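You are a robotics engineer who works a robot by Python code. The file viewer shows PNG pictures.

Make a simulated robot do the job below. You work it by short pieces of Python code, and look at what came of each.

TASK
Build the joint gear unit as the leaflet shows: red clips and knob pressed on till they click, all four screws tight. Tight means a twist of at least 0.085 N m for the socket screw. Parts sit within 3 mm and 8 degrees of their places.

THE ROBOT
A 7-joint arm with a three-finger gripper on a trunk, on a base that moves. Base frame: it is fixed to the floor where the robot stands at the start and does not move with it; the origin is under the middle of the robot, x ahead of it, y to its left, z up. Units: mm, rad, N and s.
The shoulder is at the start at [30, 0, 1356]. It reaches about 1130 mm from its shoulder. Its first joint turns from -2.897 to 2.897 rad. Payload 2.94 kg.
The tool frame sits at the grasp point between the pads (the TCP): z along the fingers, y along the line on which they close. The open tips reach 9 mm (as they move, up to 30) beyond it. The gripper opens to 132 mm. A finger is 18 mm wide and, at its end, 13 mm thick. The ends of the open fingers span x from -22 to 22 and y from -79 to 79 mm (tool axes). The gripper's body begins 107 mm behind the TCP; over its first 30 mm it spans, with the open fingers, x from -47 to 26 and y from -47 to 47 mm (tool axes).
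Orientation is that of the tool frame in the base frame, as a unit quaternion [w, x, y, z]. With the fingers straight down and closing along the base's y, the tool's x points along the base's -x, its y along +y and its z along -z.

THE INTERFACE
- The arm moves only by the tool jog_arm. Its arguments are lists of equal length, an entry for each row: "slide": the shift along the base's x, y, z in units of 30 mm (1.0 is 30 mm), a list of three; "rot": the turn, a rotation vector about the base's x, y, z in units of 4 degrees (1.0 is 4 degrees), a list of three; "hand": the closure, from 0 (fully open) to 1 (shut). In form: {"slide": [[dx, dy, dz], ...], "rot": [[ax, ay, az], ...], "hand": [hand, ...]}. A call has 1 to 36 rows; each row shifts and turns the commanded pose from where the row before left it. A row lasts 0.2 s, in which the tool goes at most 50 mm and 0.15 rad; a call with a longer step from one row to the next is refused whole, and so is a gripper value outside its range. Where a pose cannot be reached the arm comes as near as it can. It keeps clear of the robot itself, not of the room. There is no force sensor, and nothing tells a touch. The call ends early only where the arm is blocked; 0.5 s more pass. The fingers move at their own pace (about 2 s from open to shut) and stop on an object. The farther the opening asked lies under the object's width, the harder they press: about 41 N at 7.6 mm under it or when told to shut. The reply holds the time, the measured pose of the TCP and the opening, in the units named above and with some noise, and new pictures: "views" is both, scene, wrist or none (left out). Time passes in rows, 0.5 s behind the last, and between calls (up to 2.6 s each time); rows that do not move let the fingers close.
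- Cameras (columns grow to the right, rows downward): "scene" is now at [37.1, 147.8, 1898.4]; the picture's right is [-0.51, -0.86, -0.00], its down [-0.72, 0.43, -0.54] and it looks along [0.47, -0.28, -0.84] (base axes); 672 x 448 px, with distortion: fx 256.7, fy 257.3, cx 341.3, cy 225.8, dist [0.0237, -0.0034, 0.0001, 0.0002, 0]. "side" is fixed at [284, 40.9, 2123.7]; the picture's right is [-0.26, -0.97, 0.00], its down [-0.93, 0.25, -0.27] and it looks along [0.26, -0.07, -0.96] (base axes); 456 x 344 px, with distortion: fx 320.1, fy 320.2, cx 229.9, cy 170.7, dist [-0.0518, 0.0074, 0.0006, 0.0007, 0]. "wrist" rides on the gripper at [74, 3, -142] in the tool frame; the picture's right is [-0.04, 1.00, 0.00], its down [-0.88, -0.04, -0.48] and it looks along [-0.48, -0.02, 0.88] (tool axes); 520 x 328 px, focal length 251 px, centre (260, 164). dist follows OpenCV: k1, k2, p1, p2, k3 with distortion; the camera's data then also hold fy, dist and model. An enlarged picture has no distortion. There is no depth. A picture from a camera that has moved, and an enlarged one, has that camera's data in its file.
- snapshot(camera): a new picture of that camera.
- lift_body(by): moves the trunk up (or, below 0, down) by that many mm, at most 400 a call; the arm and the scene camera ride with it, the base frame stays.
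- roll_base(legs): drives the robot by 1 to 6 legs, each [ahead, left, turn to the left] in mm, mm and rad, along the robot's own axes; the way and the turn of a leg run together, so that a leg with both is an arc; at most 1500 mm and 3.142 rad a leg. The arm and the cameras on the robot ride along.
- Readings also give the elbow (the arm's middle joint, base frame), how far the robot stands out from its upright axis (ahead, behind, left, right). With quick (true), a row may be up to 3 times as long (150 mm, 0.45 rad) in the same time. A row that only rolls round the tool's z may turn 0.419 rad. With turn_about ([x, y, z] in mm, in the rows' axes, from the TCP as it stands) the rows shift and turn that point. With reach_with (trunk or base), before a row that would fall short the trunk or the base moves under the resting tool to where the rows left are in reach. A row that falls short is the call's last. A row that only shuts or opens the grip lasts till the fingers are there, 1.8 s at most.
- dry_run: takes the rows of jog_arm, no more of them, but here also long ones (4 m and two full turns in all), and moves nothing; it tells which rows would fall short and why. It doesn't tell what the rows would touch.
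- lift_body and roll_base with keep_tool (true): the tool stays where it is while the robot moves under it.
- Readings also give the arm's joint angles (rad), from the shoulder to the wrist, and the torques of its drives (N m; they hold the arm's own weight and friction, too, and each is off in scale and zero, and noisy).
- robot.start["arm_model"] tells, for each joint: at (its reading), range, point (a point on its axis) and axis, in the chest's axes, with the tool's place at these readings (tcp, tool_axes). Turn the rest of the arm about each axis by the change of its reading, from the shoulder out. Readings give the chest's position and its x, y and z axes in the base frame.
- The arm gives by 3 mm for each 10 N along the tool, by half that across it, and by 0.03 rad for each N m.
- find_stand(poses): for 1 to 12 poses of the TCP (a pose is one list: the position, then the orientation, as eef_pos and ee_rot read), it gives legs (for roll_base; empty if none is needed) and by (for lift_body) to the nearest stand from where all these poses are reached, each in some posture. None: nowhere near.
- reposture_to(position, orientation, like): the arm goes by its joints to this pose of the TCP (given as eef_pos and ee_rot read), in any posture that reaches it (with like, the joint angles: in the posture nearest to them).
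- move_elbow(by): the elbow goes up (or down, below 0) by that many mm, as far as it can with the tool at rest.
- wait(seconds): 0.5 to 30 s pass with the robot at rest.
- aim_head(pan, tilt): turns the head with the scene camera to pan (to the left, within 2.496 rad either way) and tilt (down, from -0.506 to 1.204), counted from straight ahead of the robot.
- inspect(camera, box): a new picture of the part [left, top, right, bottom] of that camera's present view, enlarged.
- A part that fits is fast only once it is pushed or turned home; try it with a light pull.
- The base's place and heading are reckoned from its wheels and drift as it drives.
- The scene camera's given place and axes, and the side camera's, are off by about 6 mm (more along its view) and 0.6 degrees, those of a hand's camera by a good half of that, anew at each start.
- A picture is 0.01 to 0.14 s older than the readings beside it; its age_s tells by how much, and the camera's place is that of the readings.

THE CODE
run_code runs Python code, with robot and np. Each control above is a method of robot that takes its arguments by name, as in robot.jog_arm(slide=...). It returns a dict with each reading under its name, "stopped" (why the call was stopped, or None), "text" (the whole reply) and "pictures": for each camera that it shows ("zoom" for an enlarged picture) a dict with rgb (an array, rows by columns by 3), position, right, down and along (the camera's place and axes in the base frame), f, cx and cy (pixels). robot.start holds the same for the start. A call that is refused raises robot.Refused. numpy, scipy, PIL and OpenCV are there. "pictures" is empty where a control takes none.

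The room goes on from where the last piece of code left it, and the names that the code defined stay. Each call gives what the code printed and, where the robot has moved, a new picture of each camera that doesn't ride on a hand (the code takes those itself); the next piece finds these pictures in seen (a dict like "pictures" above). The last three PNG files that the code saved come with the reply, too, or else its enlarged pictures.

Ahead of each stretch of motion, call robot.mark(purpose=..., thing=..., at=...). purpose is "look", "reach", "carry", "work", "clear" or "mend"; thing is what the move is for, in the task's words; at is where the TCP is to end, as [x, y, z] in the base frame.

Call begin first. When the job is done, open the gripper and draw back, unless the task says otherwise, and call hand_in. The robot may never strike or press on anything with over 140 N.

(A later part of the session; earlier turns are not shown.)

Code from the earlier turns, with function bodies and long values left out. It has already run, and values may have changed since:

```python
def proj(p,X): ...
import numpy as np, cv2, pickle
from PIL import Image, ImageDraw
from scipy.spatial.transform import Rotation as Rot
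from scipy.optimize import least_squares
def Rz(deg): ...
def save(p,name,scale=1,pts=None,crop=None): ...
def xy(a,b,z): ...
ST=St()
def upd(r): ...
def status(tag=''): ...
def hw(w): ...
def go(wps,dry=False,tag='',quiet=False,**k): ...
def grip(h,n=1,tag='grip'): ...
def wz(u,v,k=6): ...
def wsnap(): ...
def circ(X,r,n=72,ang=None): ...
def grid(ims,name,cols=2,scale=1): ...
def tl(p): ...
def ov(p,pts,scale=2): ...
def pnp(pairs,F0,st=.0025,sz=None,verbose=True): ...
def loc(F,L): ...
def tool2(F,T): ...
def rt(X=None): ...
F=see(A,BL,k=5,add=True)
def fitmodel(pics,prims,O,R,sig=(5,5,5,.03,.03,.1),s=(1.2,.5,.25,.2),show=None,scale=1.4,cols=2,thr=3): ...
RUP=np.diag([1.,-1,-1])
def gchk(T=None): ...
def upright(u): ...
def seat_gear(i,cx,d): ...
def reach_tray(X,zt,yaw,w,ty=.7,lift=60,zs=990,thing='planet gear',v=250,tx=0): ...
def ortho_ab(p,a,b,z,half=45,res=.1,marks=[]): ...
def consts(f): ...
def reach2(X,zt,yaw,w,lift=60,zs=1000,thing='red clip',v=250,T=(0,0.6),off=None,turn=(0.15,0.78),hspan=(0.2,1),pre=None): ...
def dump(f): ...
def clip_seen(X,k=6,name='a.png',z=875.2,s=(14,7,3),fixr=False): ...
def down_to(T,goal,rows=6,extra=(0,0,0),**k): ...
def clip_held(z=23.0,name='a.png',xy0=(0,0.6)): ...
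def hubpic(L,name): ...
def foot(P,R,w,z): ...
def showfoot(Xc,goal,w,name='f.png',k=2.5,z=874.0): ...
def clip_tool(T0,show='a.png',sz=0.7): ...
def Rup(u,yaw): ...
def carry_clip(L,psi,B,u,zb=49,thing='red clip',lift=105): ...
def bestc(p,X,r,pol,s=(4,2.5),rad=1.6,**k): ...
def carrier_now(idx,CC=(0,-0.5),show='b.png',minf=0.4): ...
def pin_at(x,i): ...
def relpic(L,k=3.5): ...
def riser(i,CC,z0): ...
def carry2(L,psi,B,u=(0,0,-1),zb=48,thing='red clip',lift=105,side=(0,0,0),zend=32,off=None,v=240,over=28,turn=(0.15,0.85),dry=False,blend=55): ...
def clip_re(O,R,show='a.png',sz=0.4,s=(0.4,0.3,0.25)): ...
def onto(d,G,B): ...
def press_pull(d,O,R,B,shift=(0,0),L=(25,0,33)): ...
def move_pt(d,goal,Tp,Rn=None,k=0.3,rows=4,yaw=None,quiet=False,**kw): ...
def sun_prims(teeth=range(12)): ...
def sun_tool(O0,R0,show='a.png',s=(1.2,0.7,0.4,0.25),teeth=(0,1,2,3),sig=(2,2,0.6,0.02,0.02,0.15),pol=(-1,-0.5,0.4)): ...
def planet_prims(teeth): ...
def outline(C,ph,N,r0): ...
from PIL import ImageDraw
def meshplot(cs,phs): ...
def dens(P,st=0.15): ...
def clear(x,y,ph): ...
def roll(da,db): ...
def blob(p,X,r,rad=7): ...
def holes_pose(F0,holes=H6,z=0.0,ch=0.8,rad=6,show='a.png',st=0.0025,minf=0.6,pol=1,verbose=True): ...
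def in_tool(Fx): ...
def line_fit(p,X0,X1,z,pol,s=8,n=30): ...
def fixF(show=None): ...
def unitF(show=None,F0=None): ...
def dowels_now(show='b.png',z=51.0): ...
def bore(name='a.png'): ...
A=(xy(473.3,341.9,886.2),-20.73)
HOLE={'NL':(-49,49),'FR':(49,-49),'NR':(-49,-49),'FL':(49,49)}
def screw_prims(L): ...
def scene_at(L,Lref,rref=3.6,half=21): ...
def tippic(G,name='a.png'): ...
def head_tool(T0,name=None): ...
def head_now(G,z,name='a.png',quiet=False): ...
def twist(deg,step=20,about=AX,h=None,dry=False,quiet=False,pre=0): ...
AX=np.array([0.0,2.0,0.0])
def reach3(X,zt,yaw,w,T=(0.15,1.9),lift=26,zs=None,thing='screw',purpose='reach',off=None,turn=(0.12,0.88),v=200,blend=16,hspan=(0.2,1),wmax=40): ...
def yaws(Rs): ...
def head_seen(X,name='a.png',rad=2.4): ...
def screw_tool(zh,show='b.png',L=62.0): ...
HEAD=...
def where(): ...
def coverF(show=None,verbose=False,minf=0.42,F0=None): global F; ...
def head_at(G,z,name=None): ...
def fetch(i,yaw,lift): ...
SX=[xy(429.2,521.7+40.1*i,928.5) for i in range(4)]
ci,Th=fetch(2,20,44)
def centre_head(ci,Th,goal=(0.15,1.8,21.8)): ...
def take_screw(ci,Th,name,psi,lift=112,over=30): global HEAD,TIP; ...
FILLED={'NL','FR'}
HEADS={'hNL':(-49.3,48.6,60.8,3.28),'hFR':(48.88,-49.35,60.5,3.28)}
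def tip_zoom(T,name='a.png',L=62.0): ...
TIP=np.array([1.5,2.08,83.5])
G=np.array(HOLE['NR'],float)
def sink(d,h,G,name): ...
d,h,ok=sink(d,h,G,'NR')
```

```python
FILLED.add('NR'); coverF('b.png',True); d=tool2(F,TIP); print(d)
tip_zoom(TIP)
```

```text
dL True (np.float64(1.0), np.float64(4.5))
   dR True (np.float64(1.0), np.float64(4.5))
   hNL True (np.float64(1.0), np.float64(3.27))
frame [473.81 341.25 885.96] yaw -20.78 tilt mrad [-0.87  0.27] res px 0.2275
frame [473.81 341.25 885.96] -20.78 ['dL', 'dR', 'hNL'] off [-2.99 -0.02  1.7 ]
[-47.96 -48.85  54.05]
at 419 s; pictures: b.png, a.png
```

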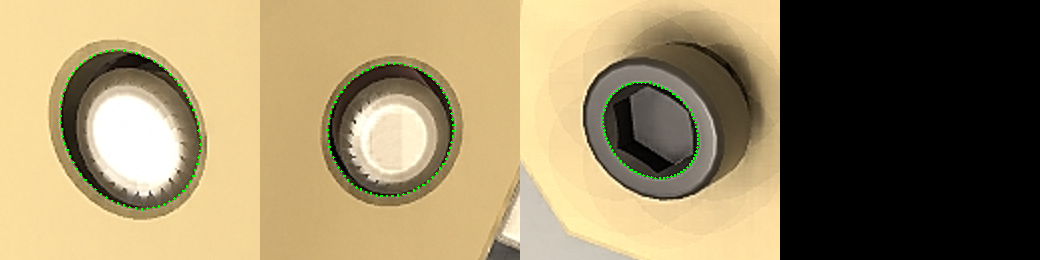

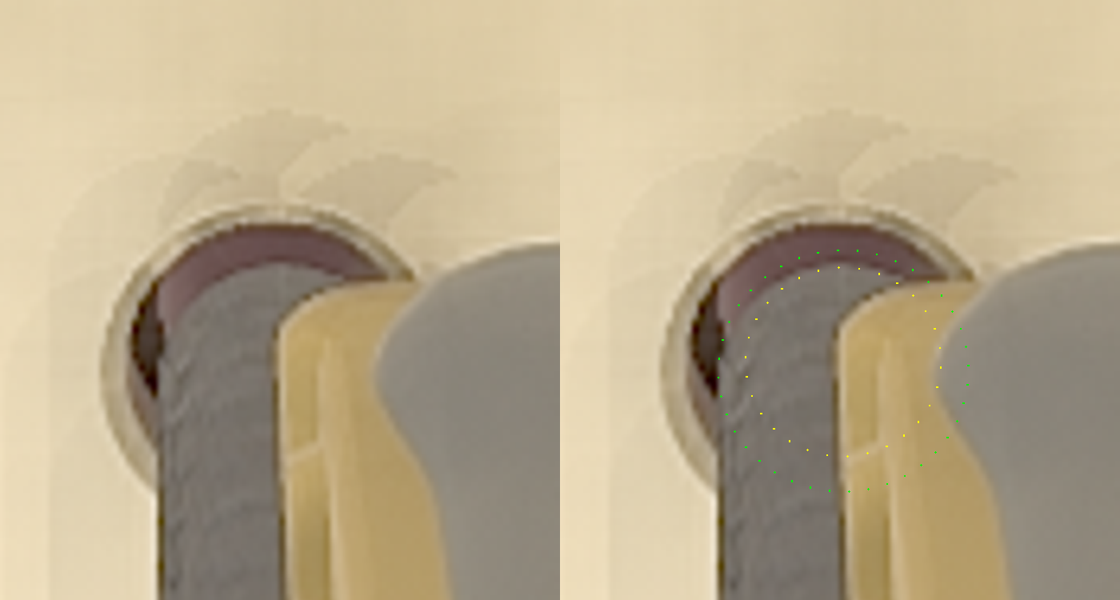

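```python
def sink(d,G,name):
    FILLED.add(name)
    e=Rz(A[1])@np.r_[0.8*(G-d[:2]),-0.7]; C1=ST.C+e
    go([C1,C1+np.array([0,0,42.0-d[2]+0.7])],minrows=6,blend=0.5,R=ST.CR)
    d,h=where()
    if d[2]>44.5: return d,h,False
    move_pt(h,(G[0]-0.1,G[1]-0.3,77.0),HEAD,k=0.1,rows=7)
    d,h=where()
    if h[2]>79.5: return d,h,False
    robot.mark(purpose='work',thing='screw',at=loc(A,(G[0],G[1],83.5)).round(1).tolist())
    move_pt(h,(G[0]-0.1,G[1]-0.3,60.0),HEAD,k=0.1,rows=5)
    d,h=where()
    return d,h,True
d,h,ok=sink(d,G,'NR')
O,zx0,p=head_tool(HEAD,name='a.png')
```

```text
t=420.9 p=[ 500.5  126.1 1012.2] err=[-1.54 -2.31  2.19] yaw=-176.79 (cmd -176.73) tilt=[-0.12  0.34] w=4.6 tq=[-0.98, -21.12, -21.56, -8.13, -0.01, 0.09, -0.19] q=[-0.461, -0.01, 0.726, 1.908, 0.003, 0.518, -2.749] trunk=-320.0
frame [474.12 341.79 886.34] -20.80 ['dL', 'dR', 'hNL'] off [-2.87  0.19  2.03]
   tip [-48.81 -48.55  42.34] head [-49.73 -48.94 104.32]
 t=422.5 p=[500.1 127.  984.9] err=[-2.58 -0.86  2.2 ] yaw=-176.79 (cmd -176.73) tilt=[-0.12  0.34] w=4.6 tq=[-1.07, -21.06, -20.9, -7.75, 0.18, -0.21, -0.31] q=[-0.459, 0.035, 0.757, 1.888, 0.003, 0.463, -2.752] trunk=-320.0
frame [473.87 341.33 886.4 ] -20.78 ['dL', 'dR', 'hNL'] off [-2.61  1.02  2.38]
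   tip [-48.38 -48.05  15.37] head [-49.33 -48.45  77.35]
 t=423.7 p=[500.4 125.1 968.9] err=[-2.38 -1.98  3.51] yaw=-176.79 (cmd -176.73) tilt=[0.22 0.24] w=4.6 tq=[0.95, -21.36, -18.45, -5.2, -0.46, 0.33, -0.4] q=[-0.452, 0.058, 0.777, 1.88, 0.014, 0.424, -2.766] trunk=-320.0
frame [473.3  340.17 886.07] -20.67 ['dL', 'dR', 'hNL'] off [-3.54  0.88  3.13]
   tip [-47.55 -48.45  -1.17] head [-49.26 -49.63  60.78]
head in tool [ 0.24  2.02 21.53] 34 0.97 -> z at x=0: 22.06
at 424 s; pictures: scene, side, a.png
```

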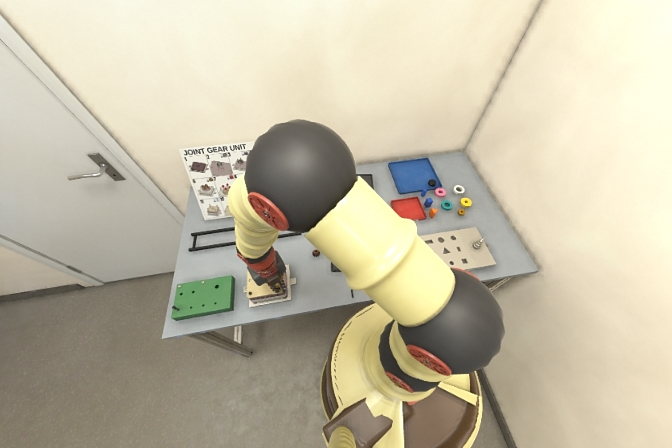

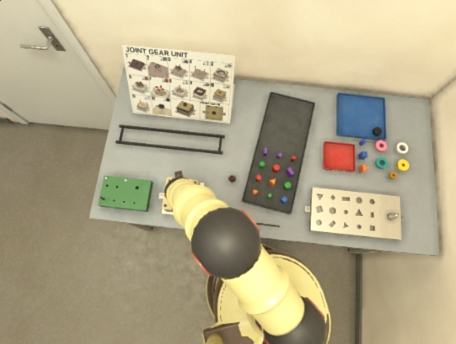

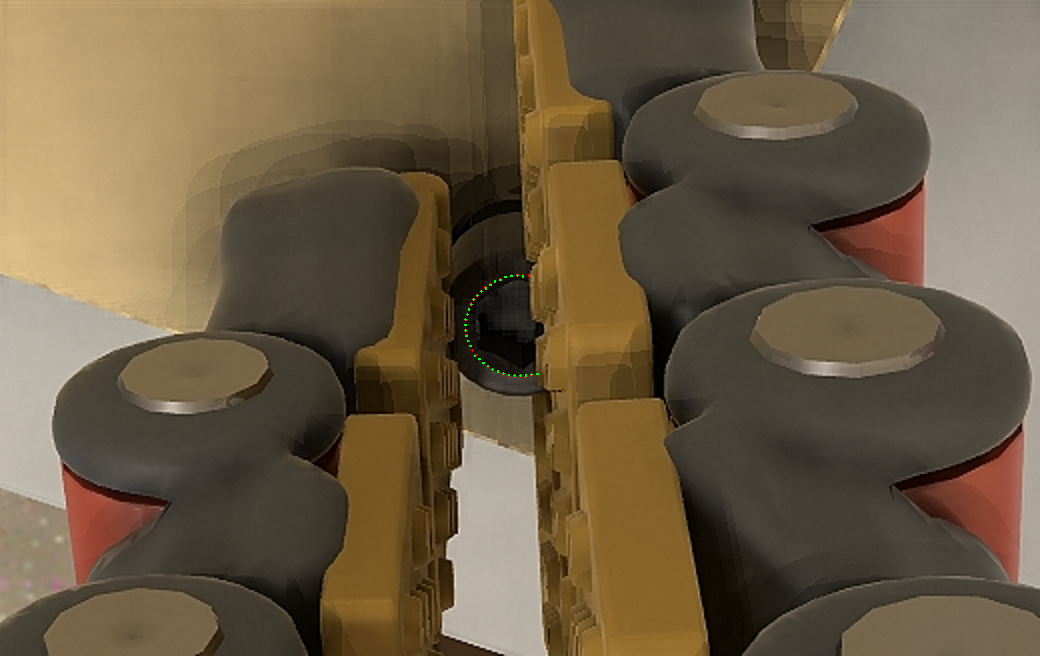

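```python
go([ST.C+np.array([0,0,-0.8])],minrows=1,R=ST.CR,quiet=True)
twist(-321,step=21,about=AX)
d,h=where()
O,zx0,p=head_tool(HEAD,name='a.png')
robot.mark(purpose='clear',thing='screw',at=(ST.p+np.array([0,0,44])).round(1).tolist())
grip(hw(20))
coverF(); c,T,p=head_at(G,h[2],'b.png'); HEADS['hNR']=(c['X'][0],c['X'][1],c['X'][2],3.28)
if h[2]<60.6:
    SX[3]=xy(429.6,641.8,928.5)
    ci,Th=fetch(3,25,44)
```

```text
t=428.1 p=[499.8 125.9 967.2] err=[-1.74 -0.67  2.61] yaw=-137.55 (cmd -137.73) tilt=[0.13 0.3 ] w=4.6 tq=[0.14, -20.79, -19.28, -6.14, -0.56, -0.34, -0.29] q=[-0.454, 0.061, 0.768, 1.885, 0.01, 0.429, 2.834] trunk=-320.0
frame [474.58 341.63 886.12] -20.80 ['dR', 'hNL', 'hFR'] off [-3.02  0.56  3.91]
   tip [-48.97 -48.42  -1.22] head [-49.07 -49.62  60.76]
head in tool [ 0.21  2.03 21.53] 31 1.0 -> z at x=0: 21.99
grip t=429.0 p=[498.3 124.9 965.9] err=[-3.24 -1.67  1.31] yaw=-137.80 (cmd -137.73) tilt=[-0.08  0.21] w=20.0 tq=[-0.95, -22.16, -20.18, -6.83, -0.06, -0.02, -0.28] q=[-0.456, 0.061, 0.77, 1.887, 0.002, 0.426, 2.85] trunk=-320.0
frame [474.37 340.67 885.34] -20.81 ['dR', 'hNL', 'hFR'] off [-3.18 -0.18  3.52]
  head [-49.57 -49.66  60.76] frac 1.00 tool [ 0.19  1.02 21.14] TCP z 81.91
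at 429 s; pictures: scene, side, a.png, b.png
```

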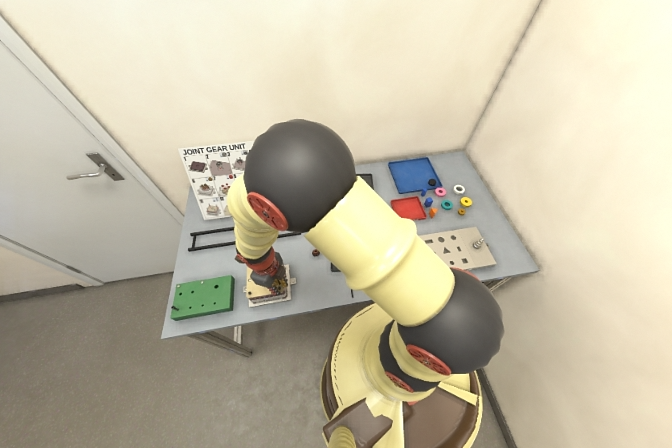

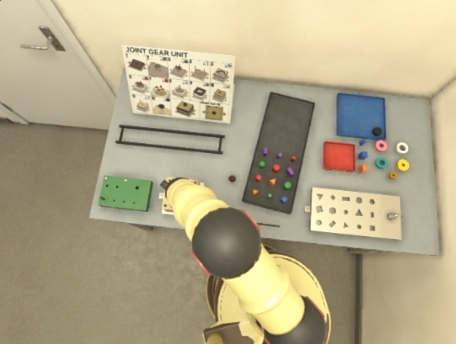

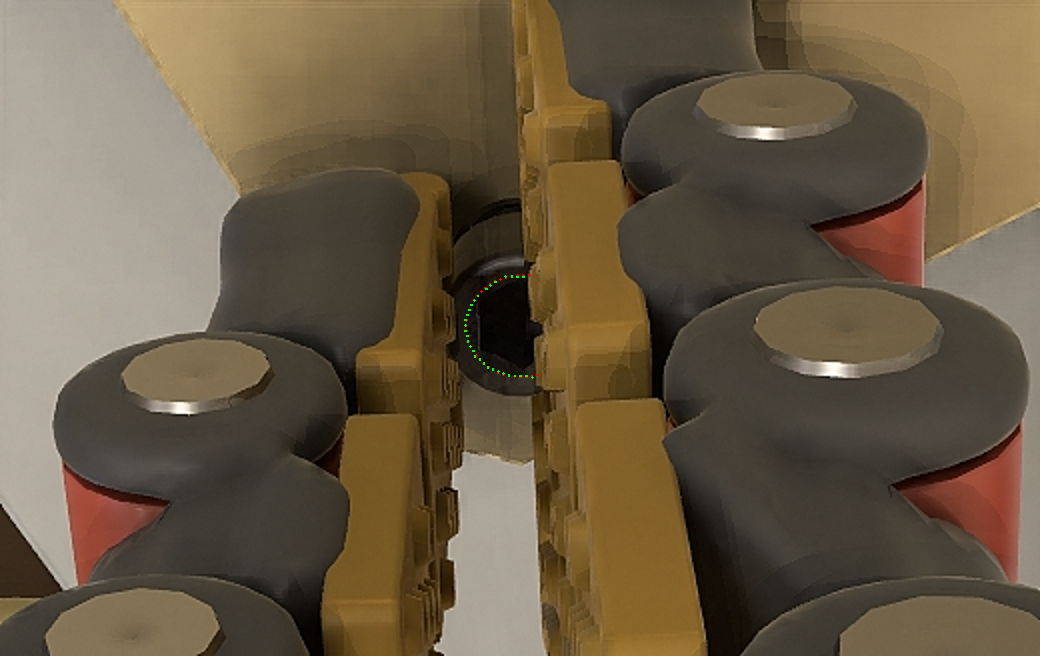

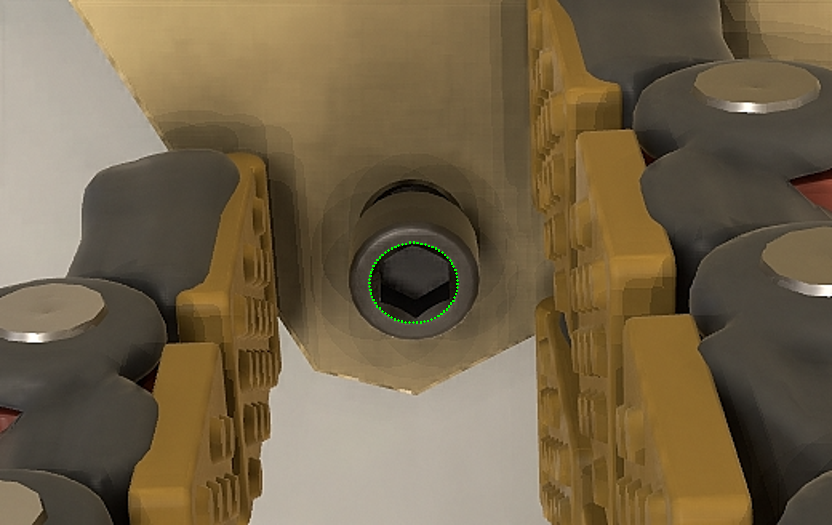

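```python
SX[3]=xy(429.6,641.8,928.5)
ci,Th=fetch(3,25,44)
HEADS={}
o=take_screw(ci,Th,'FL',204,lift=100,over=16) if ci is not None and ci['frac']>0.85 else None
if o is not None: tip_zoom(TIP)
```

```text
t=436.0 p=[631.5 449.3 969.9] err=[-0.88 -0.95  3.1 ] yaw=24.82 (cmd 25.00) tilt=[ 0.02 -0.11] w=21.7 tq=[-0.67, -38.77, -26.5, -11.18, 0.03, 0.08, -0.25] q=[-0.792, 0.702, 0.452, 1.115, -0.002, 0.862, 0.353] trunk=-320.0
head [429.61 641.27 928.5 ] ri 3.293 (0.99) tool [ 3.22  1.26 41.39] P-C [-1.27 -0.94  3.1 ]
 t=438.0 p=[628.1 447.5 949.5] err=[-2.89 -1.55  1.74] yaw=24.82 (cmd 25.00) tilt=[ 0.02 -0.11] w=21.7 tq=[-1.99, -38.5, -25.4, -11.12, -0.02, 0.07, -0.26] q=[-0.794, 0.716, 0.466, 1.117, -0.002, 0.833, 0.353] trunk=-320.0
head [429.11 640.66 928.5 ] ri 3.272 (1.00) tool [ 0.62  1.82 22.46] P-C [-2.63 -1.72  3.21]
grip t=439.2 p=[628.6 447.5 949.4] err=[-2.39 -1.55  1.64] yaw=24.82 (cmd 25.00) tilt=[-0.11 -0.02] w=5.3 tq=[-0.91, -39.23, -26.85, -11.48, 0.16, -0.05, -0.29] q=[-0.794, 0.719, 0.464, 1.114, -0.003, 0.838, 0.354] trunk=-320.0
head in tool [-0.07  1.87 22.46] 26 1.0 -> z at x=0: 22.30
 t=447.1 p=[ 626.6  183.6 1032.8] err=[-4.21 -1.37  2.63] yaw=-177.02 (cmd -176.73) tilt=[-0.23  0.11] w=4.8 tq=[-1.0, -28.76, -23.54, -9.58, -0.04, 0.11, -0.21] q=[-0.454, 0.248, 0.595, 1.576, 0.0, 0.723, -2.749] trunk=-320.0
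head [ 0.07  2.04 22.06] tip [-1.63  1.61 84.04] tilt [1.57 0.4 ] 73 0.99 0.032
frame [474.2  341.07 885.37] -20.75 ['FL', 'dR'] off [-4.35  1.42  4.19]
   tip [46.93 48.77 64.14] head [ 48.76  49.27 126.11]
at 447 s; pictures: scene, side, c.png, b.png, a.png
```

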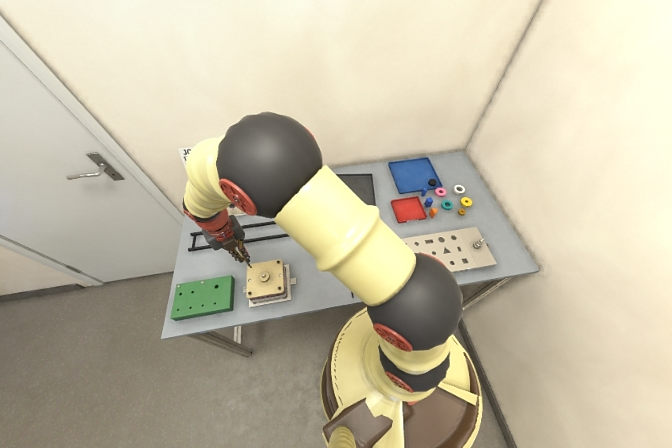

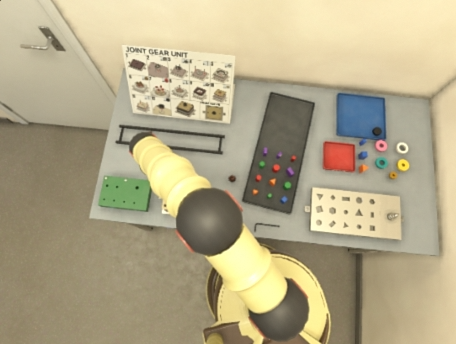

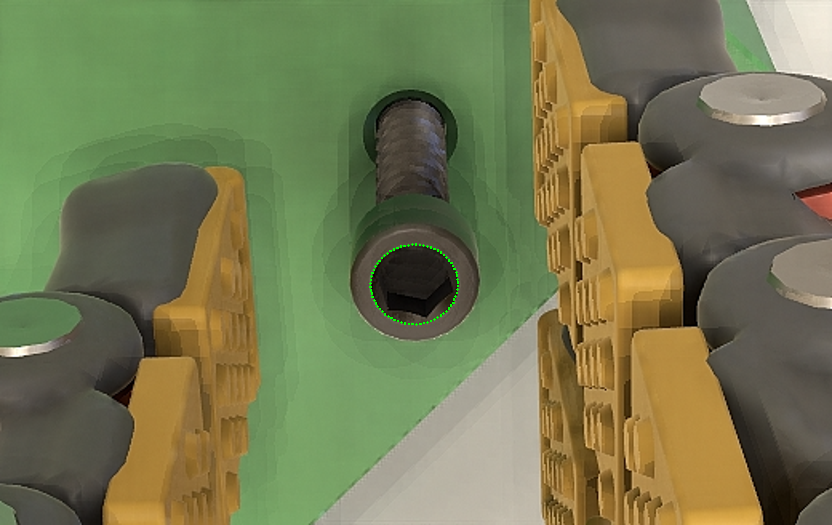

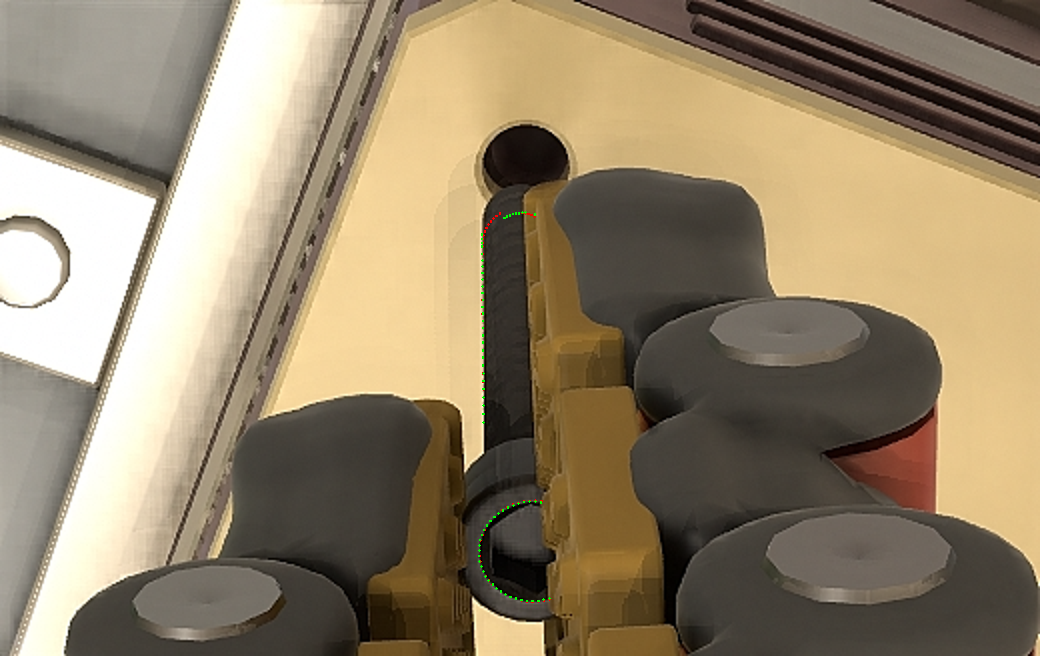

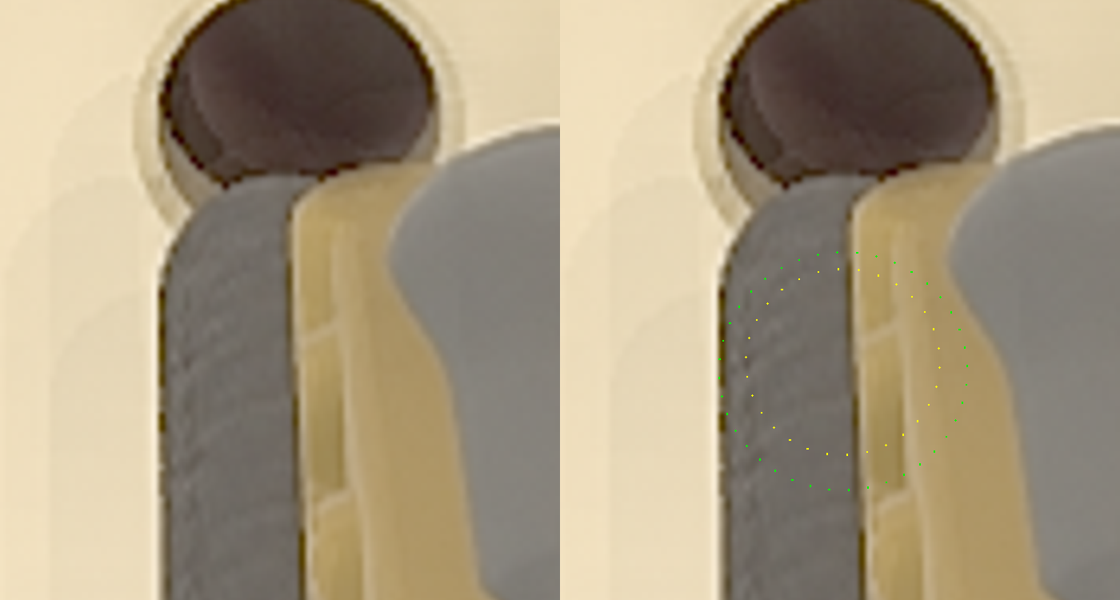

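```python
TIP=np.array([0.8,1.7,84.05]); G=np.array(HOLE['FL'],float)
HEADS={'hNL':(-49.3,48.6,60.8,3.28),'hFR':(48.88,-49.35,60.5,3.28),'hNR':(-49.3,-49.6,60.5,3.28)}
coverF(verbose=True); d=tool2(F,TIP); print(d)
move_pt(d,(G[0],G[1],55.0),TIP,k=0.2,rows=4)
FILLED.add('FL'); d,h=where(); tip_zoom(TIP)
```

```text
FL True (np.float64(0.75), np.float64(3.57))
   dL False (np.float64(0.26), np.float64(4.49))
   dR True (np.float64(1.0), np.float64(4.51))
   hNL False (np.float64(0.33), np.float64(3.24))
   hFR True (np.float64(1.0), np.float64(3.27))
   hNR False (np.float64(0.25), np.float64(3.35))
frame [474.53 341.27 885.75] yaw -20.80 tilt mrad [ 0.16 -3.87] res px 0.3075
frame [474.53 341.27 885.75] -20.80 ['FL', 'dR', 'hFR'] off [-4.19  1.37  3.56]
[49.04 49.61 63.48]
 t=448.2 p=[ 626.9  183.9 1024.6] err=[-3.68 -0.63  2.6 ] yaw=-177.02 (cmd -176.73) tilt=[-0.12  0.23] w=4.8 tq=[-1.12, -29.67, -23.52, -9.97, -0.11, 0.06, -0.18] q=[-0.454, 0.262, 0.602, 1.571, 0.0, 0.709, -2.749] trunk=-320.0
frame [473.46 341.46 885.11] -21.04 ['dR', 'hFR'] off [-2.92  2.22  3.95]
   tip [49.51 50.77 55.7 ] head [ 49.13  50.37 117.69]
at 448 s; pictures: scene, side, a.png
```

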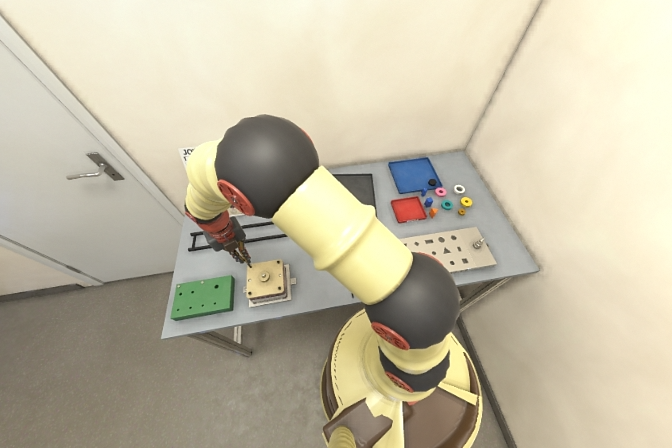

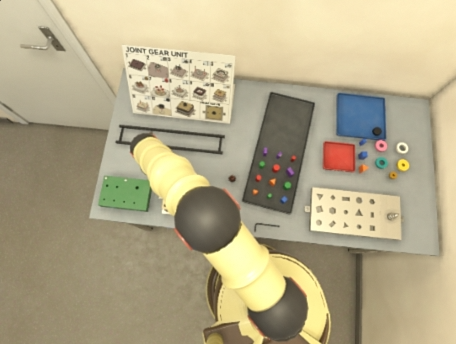

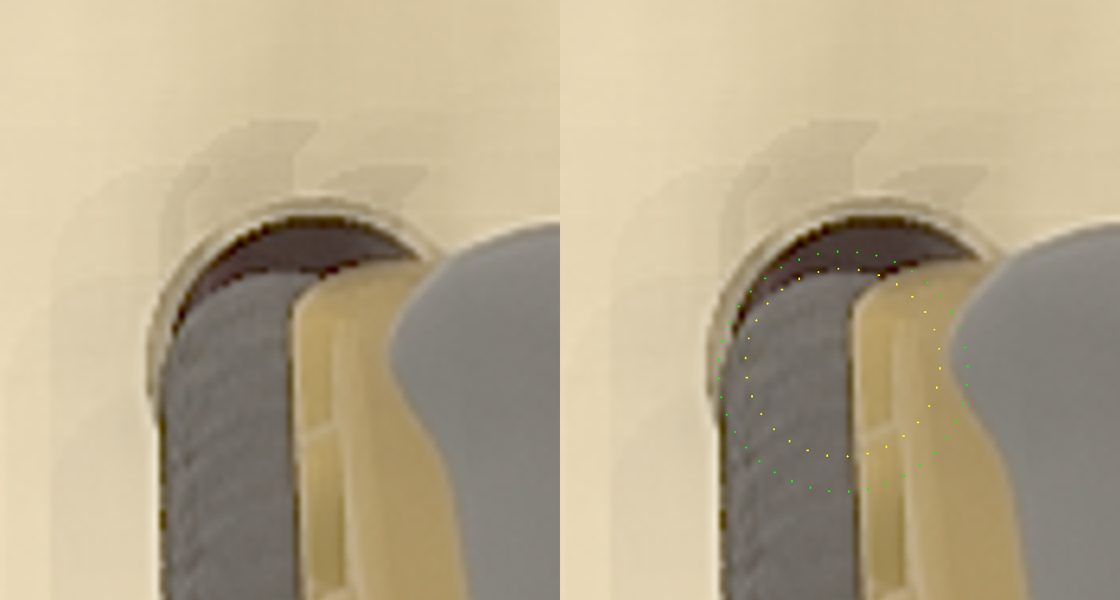

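```python
A=(xy(473.9,341.4,886.2),-20.8)
_pnp0=pnp
def pnp2(pairs,F0,st=0.002,sz=None,verbose=False):
    O0,y0=F0
    fr=lambda x:(O0+x[:3],Rot.from_rotvec([x[4],x[5],0]).as_matrix()@Rz(y0+x[3]))
    def f(x):
        O,R=fr(x); r=[]
        for L,c in pairs:
            sg=0.35 if L[2]<53 else 1.6
            r+=list((proj(c['p'],O+R@np.array(L,float))[0]-c['uv'])/sg)
        return np.r_[r,x[:2]/0.8,x[2]/0.6,x[3]/0.12,x[4:]/st]
    o=least_squares(f,np.zeros(6),x_scale=[1,1,1,1,.01,.01]); O,R=fr(o.x)
    return O,y0+o.x[3],R
pnp=pnp2
d,h=where()
d=np.array([49.4,50.15,d[2]])
d,h,ok=sink(d,G,'FL')
O,zx0,p=head_tool(HEAD,name='a.png')
```

```text
frame [473.69 341.96 886.02] -20.82 ['dR', 'hFR'] off [-3.33  0.86  3.02]
   tip [49.5  50.08 54.77] head [ 49.14  49.68 116.76]
 t=449.8 p=[ 627.5  183.  1011.6] err=[-2.46 -0.79  2.37] yaw=-177.02 (cmd -176.73) tilt=[-0.23  0.22] w=4.8 tq=[-0.62, -29.88, -23.84, -9.28, 0.11, -0.13, -0.23] q=[-0.452, 0.278, 0.613, 1.566, 0.0, 0.688, -2.751] trunk=-320.0
frame [474.33 341.75 885.73] -20.80 ['dR', 'hFR'] off [-3.2   0.76  2.79]
   tip [49.35 49.08 41.78] head [ 48.98  48.76 103.77]
 t=451.4 p=[625.1 181.9 984.8] err=[-4.89 -1.9   2.26] yaw=-177.02 (cmd -176.73) tilt=[-0.12  0.11] w=4.8 tq=[-1.09, -29.94, -23.17, -8.6, -0.13, 0.22, -0.34] q=[-0.452, 0.307, 0.637, 1.562, 0.002, 0.634, -2.752] trunk=-320.0
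frame [473.55 341.15 886.28] -20.84 ['dR', 'hFR'] off [-4.68  0.53  2.34]
   tip [48.57 48.14 14.63] head [48.16 47.63 76.62]
 t=452.6 p=[626.5 182.7 968.7] err=[-4.58 -1.8   2.75] yaw=-177.02 (cmd -176.73) tilt=[-0.24  0.34] w=4.8 tq=[0.18, -29.52, -24.98, -11.25, -0.25, -1.69, -0.25] q=[-0.45, 0.339, 0.644, 1.545, 0.002, 0.62, -2.754] trunk=-320.0
frame [474.02 341.81 885.62] -20.83 ['dR', 'hFR'] off [-5.2   0.47  3.28]
   tip [48.72 48.43 -1.01] head [48.51 48.18 60.98]
head in tool [-0.07  2.03 22.06] 35 0.97 -> z at x=0: 21.90
at 453 s; pictures: scene, side, a.png
```

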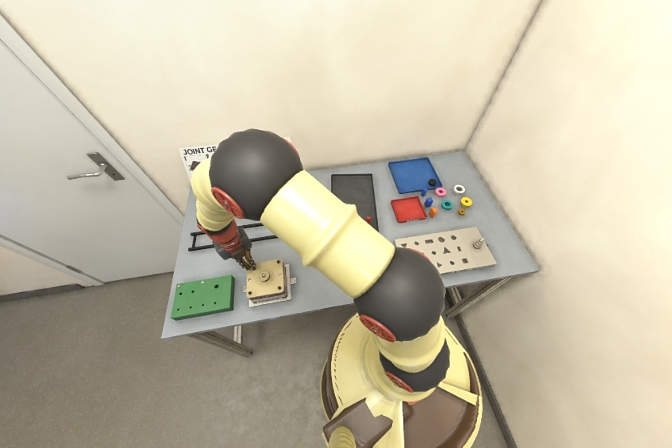

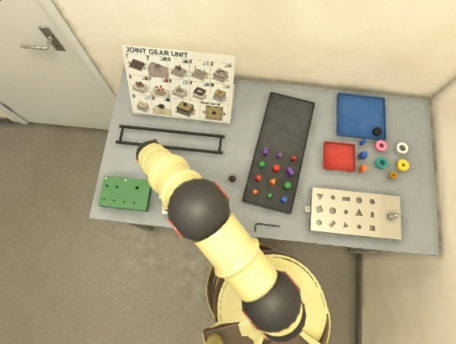

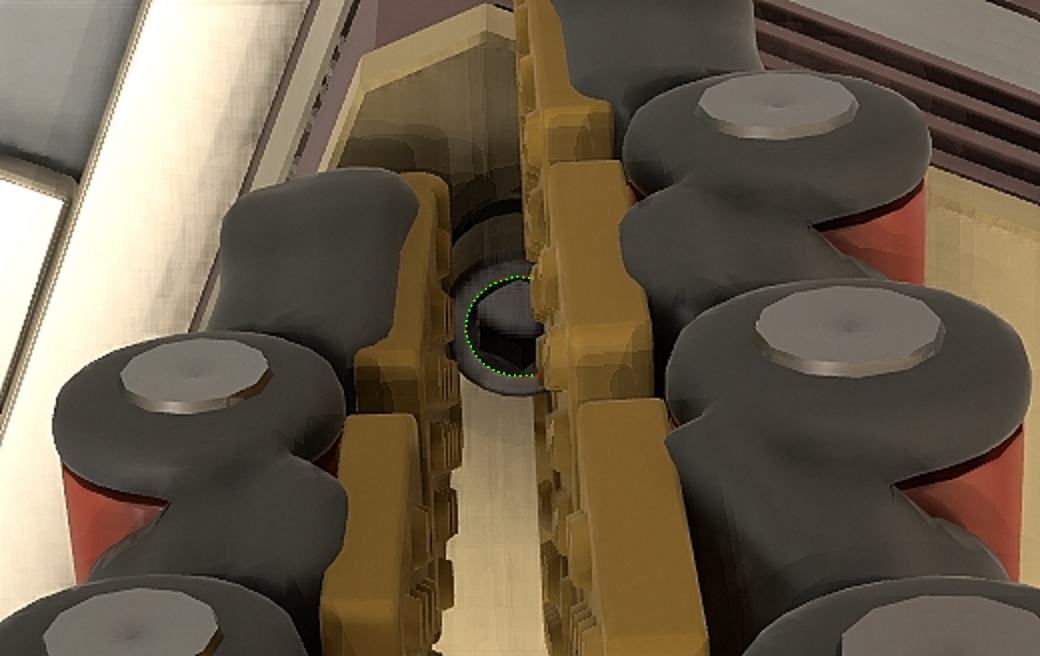

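```python
er,et=rt()
go([ST.C-0.7*er+np.array([0,0,-1.2])],minrows=1,R=ST.CR)
twist(-321,step=21,about=AX)
d,h=where()
def hexpic(z,name=None):
    W=tl(wsnap()); p=tl(wz(*proj(W,np.array([0,1.7,z]))[0],6))
    q=dict(p)
    for key in ('position','right','down','along'): q[key]=RUP@p[key]
    c=bestc(q,RUP@np.array([0,1.7,z]),3.28,1,rad=2.4,s=(3,2.5))
    g=np.arange(-7,7,0.04); xx,yy=np.meshgrid(-g,-g,indexing='ij')
    U=proj(q,np.c_[xx.ravel()+c['X'][0],yy.ravel()+c['X'][1],np.full(xx.size,c['X'][2]-0.3)]).astype(np.float32).reshape(len(g),len(g),2)
    I=cv2.remap(p['rgb'],U[...,0],U[...,1],cv2.INTER_CUBIC).astype(float); m=np.percentile(I[100:250,100:250],95)
    I=(255*np.clip(I/m*0.8,0,1)**0.7).astype(np.uint8)
    PR=[dict(t='l',a=Rz(60*k)@np.array([2.5,-1.0,-0.45]),b=Rz(60*k)@np.array([2.5,1.0,-0.45]),out=Rz(60*k)@np.array([1.,0,0]),n=6,pol=None) for k in range(6)]
    best=None
    for a0 in range(0,60,10):
        O,R,inf=fitmodel([q],PR,c['X'],Rz(a0),sig=(.05,.05,.05,.001,.001,.2),s=(0.3,0.25),thr=2)
        sc=inf['n']*inf['inl']-20*inf['rms']
        if best is None or sc>best[0]: best=(sc,np.degrees(np.arctan2(R[1,0],R[0,0]))%60,inf['n'],inf['inl'])
    T=RUP@c['X']; print('  hex %.1f deg (n %d inl %.2f)'%best[1:],'head in tool',T.round(2),'frac %.2f'%c['frac'])
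    im=Image.fromarray(I); D=ImageDraw.Draw(im)
    for k in range(6):
        a_=np.radians(best[1]+30+60*k); x_,y_=175-100*np.sin(a_),175-100*np.cos(a_); D.ellipse([x_-2,y_-2,x_+2,y_+2],fill='lime')
    if name: im.save(name)
    return best[1],T,im
def tq7(n=5):
    v=[]
    for i in range(n):
        r=robot.snapshot(camera='wrist')
        if 'joint torques' in r: v.append(r['joint torques'][6])
    return v
print(tq7())
a1,T,im1=hexpic(22)
grid([im1],'g.png',1,2)
```

```text
t=453.0 p=[626.5 182.6 968.7] err=[-3.94 -1.61  3.95] yaw=-177.02 (cmd -176.73) tilt=[-0.13  0.46] w=4.8 tq=[1.47, -29.4, -22.44, -9.55, -0.56, -1.42, -0.28] q=[-0.45, 0.342, 0.642, 1.541, 0.003, 0.621, -2.756] trunk=-320.0
 t=456.9 p=[625.5 182.8 968.4] err=[-3.71 -0.89  3.65] yaw=-137.69 (cmd -137.73) tilt=[-0.44  0.2 ] w=4.8 tq=[-0.56, -28.48, -23.22, -8.78, -0.27, -0.47, -0.26] q=[-0.454, 0.332, 0.651, 1.55, -0.007, 0.611, 2.854] trunk=-320.0
frame [473.29 341.59 886.01] -20.85 ['dL', 'dR', 'hNL', 'hNR'] off [-4.06  0.63  3.81]
   tip [48.81 48.97 -1.69] head [48.81 48.62 60.31]
[]
  hex 30.6 deg (n 27 inl 0.93) head in tool [ 0.  2. 22.] frac 0.58
at 457 s; pictures: scene, side, g.png
```

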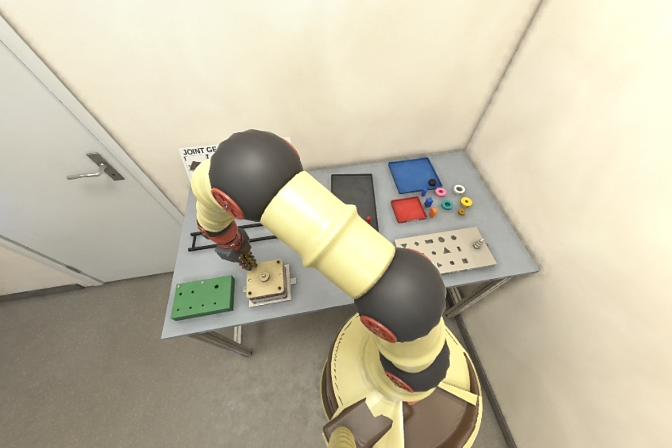

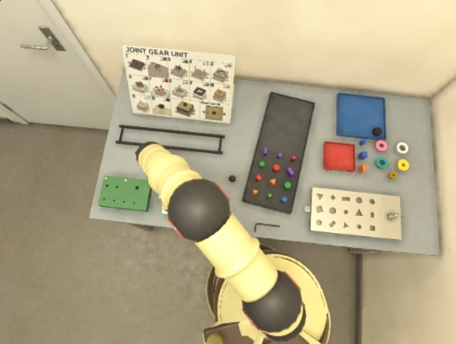

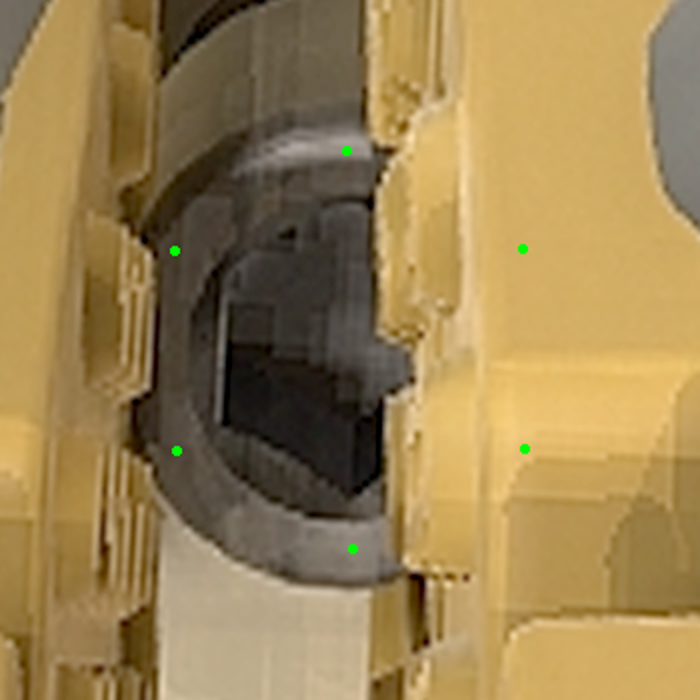

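```python
def rewind(deg=321,dz=0.0,w=19):
    grip(hw(w),tag='open') if False else None
    r=robot.jog_arm(slide=[[0,0,0]],rot=[[0,0,0]],hand=[float(hw(w))]); upd(r); ST.H=hw(w)
    if dz: go([ST.C+np.array([0,0,dz])],minrows=1,R=ST.CR,quiet=True)
    twist(deg,step=23,about=AX)
def look_head(name,zh):
    G_=np.array(HOLE[name],float)
    coverF(); zt=tool2(F,(0,0,0))[2]
    a,T,im=hexpic(zt-zh); print('  TCP z %.2f'%zt)
    return a,T,im,zt
def recentre(T,zt,goal_z=82.3,tol=1.1):
    e=np.array([T[0]-0.1,T[1]-1.9,0]); dz=goal_z-zt
    if np.hypot(e[0],e[1])>tol or abs(dz)>0.9:
        go([ST.C+0.7*(ST.CR@e)+np.array([0,0,0.8*dz])],minrows=1,R=ST.CR,quiet=True); return True
    return False
def close_on(w=1.5):
    r=robot.jog_arm(slide=[[0,0,0]],rot=[[0,0,0]],hand=[float(hw(w))]); upd(r); ST.H=hw(w); status('closed')
HEADS={'hNL':(-49.3,48.6,60.8,3.28),'hFR':(48.88,-49.35,60.5,3.28),'hNR':(-49.3,-49.6,60.5,3.28)}
ZH={'FL':60.35,'NL':60.8,'FR':60.5,'NR':60.5}
rewind(321,dz=0.9)
a,T,im0,zt=look_head('FL',ZH['FL'])
if recentre(T,zt): a,T,im0,zt=look_head('FL',ZH['FL'])
close_on()
a,T,im1,zt=look_head('FL',ZH['FL'])
twist(-321,step=21,about=AX); ZH['FL']-=0.89
a,T,im2,zt=look_head('FL',ZH['FL'])
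grid([im0,im1,im2],'g.png',3,1.1)
```

```text
t=462.2 p=[628.3 182.7 969. ] err=[-2.14 -1.51  3.35] yaw=-176.68 (cmd -176.73) tilt=[-0.12  0.23] w=18.6 tq=[-0.4, -30.59, -23.16, -8.43, 0.1, -0.01, -0.29] q=[-0.45, 0.333, 0.644, 1.552, 0.002, 0.611, -2.759] trunk=-320.0
frame [473.99 341.37 886.19] -20.80 ['hFR'] off [-3.11  0.2   3.99]
  hex 8.0 deg (n 26 inl 0.81) head in tool [-1.05  1.8  23.1 ] frac 1.00
  TCP z 83.45
frame [474.41 341.8  885.9 ] -20.78 ['hFR'] off [-3.07 -1.08  3.45]
  hex 7.2 deg (n 28 inl 0.93) head in tool [-0.75  0.99 21.64] frac 1.00
  TCP z 81.99
closed t=463.8 p=[627.5 182.6 968.6] err=[-2.13 -1.63  3.87] yaw=-176.91 (cmd -176.73) tilt=[-0.12  0.34] w=5.4 tq=[0.26, -30.56, -24.16, -9.65, -0.1, -0.1, -0.33] q=[-0.45, 0.335, 0.646, 1.55, 0.002, 0.611, -2.756] trunk=-320.0
frame [474.42 341.41 885.76] -20.82 ['dR', 'hFR'] off [-3.57  0.26  3.73]
  hex 33.6 deg (n 25 inl 0.92) head in tool [-0.05  1.91 21.91] frac 0.62
  TCP z 82.26
 t=467.6 p=[624.4 182.4 966.8] err=[-4.   -1.31  2.07] yaw=-138.16 (cmd -137.73) tilt=[0.07 0.15] w=4.9 tq=[1.22, -29.82, -22.83, -8.45, -0.43, 0.46, -0.38] q=[-0.449, 0.332, 0.646, 1.559, 0.007, 0.6, 2.843] trunk=-320.0
frame [472.57 341.66 885.53] -21.12 ['dL', 'dR', 'hNL', 'hNR'] off [-3.44 -0.03  2.89]
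  hex 32.2 deg (n 26 inl 1.00) head in tool [-0.02  1.97 21.97] frac 0.57
  TCP z 81.43
at 468 s; pictures: scene, side, g.png
```

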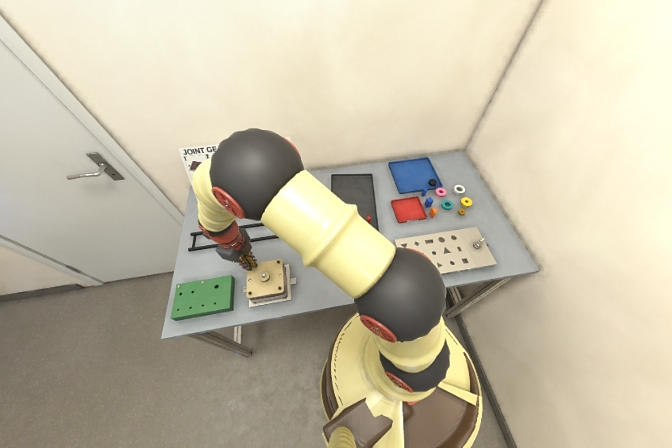

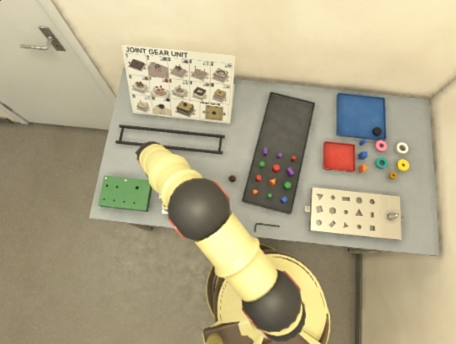

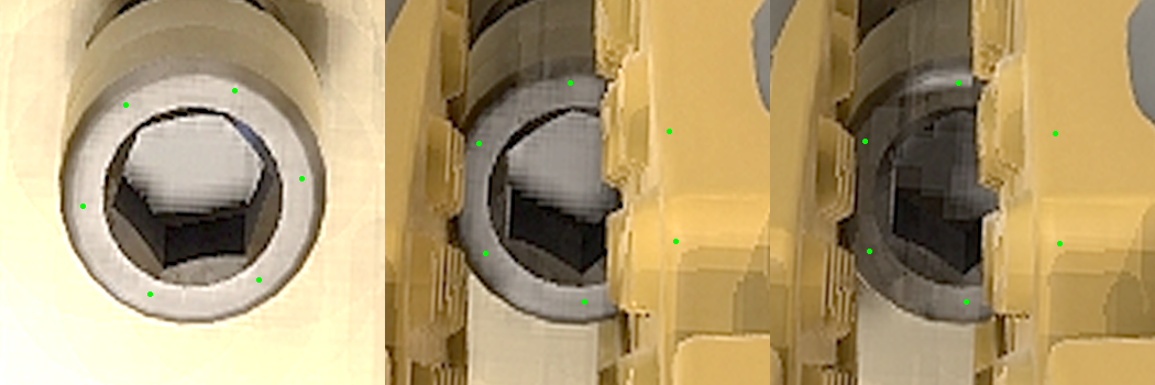

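```python
def stroke(name,back=300,fwd=300,goal_z=82.2,dz=0.0,w=1.5):
    rewind(back,dz=dz)
    a,T,im0,zt=look_head(name,ZH[name])
    if recentre(T,zt,goal_z,tol=1.4): a,T,im0,zt=look_head(name,ZH[name])
    close_on(w)
    a,T,im1,zt=look_head(name,ZH[name])
    twist(-fwd,step=21,about=AX); ZH[name]=max(58.0,ZH[name]-fwd/360)
    a,T,im2,zt=look_head(name,ZH[name])
    grid([im0,im1,im2],'g.png',3,1.1)
ZH['FL']=59.5
stroke('FL',dz=0.3)
p=wz(*proj(tl(ST.W),np.array([3,1.3,26.]))[0],6); save(p,'a.png',2)
```

```text
t=472.4 p=[627.9 182.7 967. ] err=[-2.46 -1.44  1.97] yaw=162.39 (cmd 162.27) tilt=[-0.16  0.49] w=18.7 tq=[-0.08, -29.7, -23.45, -8.71, 0.05, 0.15, -0.27] q=[-0.45, 0.34, 0.642, 1.546, 0.002, 0.614, -2.395] trunk=-320.0
frame [474.61 341.36 885.78] -20.80 ['dL', 'dR', 'hNL', 'hFR'] off [-2.91  0.39  3.29]
  hex 31.5 deg (n 27 inl 0.89) head in tool [-0.34  2.29 22.63] frac 1.00
  TCP z 82.13
closed t=473.6 p=[627.4 182.3 966.7] err=[-2.96 -1.84  1.67] yaw=162.39 (cmd 162.27) tilt=[0.15 0.21] w=4.8 tq=[-1.33, -30.75, -23.15, -7.95, 0.26, 0.19, -0.36] q=[-0.449, 0.335, 0.646, 1.553, 0.009, 0.606, -2.402] trunk=-320.0
frame [474.55 341.69 885.61] -20.79 ['dL', 'dR', 'hNL', 'hFR', 'hNR'] off [-3.47  0.28  2.95]
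  hex 31.7 deg (n 27 inl 0.89) head in tool [-0.    1.92 22.29] frac 0.65
  TCP z 81.79
 t=477.2 p=[625.5 181.7 965.9] err=[-2.9  -2.01  0.87] yaw=-137.91 (cmd -137.73) tilt=[0. 0.] w=4.8 tq=[-0.35, -30.73, -24.13, -9.53, -0.31, -0.14, -0.32] q=[-0.452, 0.333, 0.644, 1.559, 0.002, 0.6, 2.847] trunk=-320.0
frame [473.86 341.36 885.83] -20.85 ['dL', 'dR', 'hNL', 'hNR'] off [-3.42  0.1   2.2 ]
  hex 38.4 deg (n 23 inl 0.87) head in tool [-0.05  1.94 22.37] frac 0.57
  TCP z 81.03
at 477 s; pictures: scene, side, g.png, a.png
```

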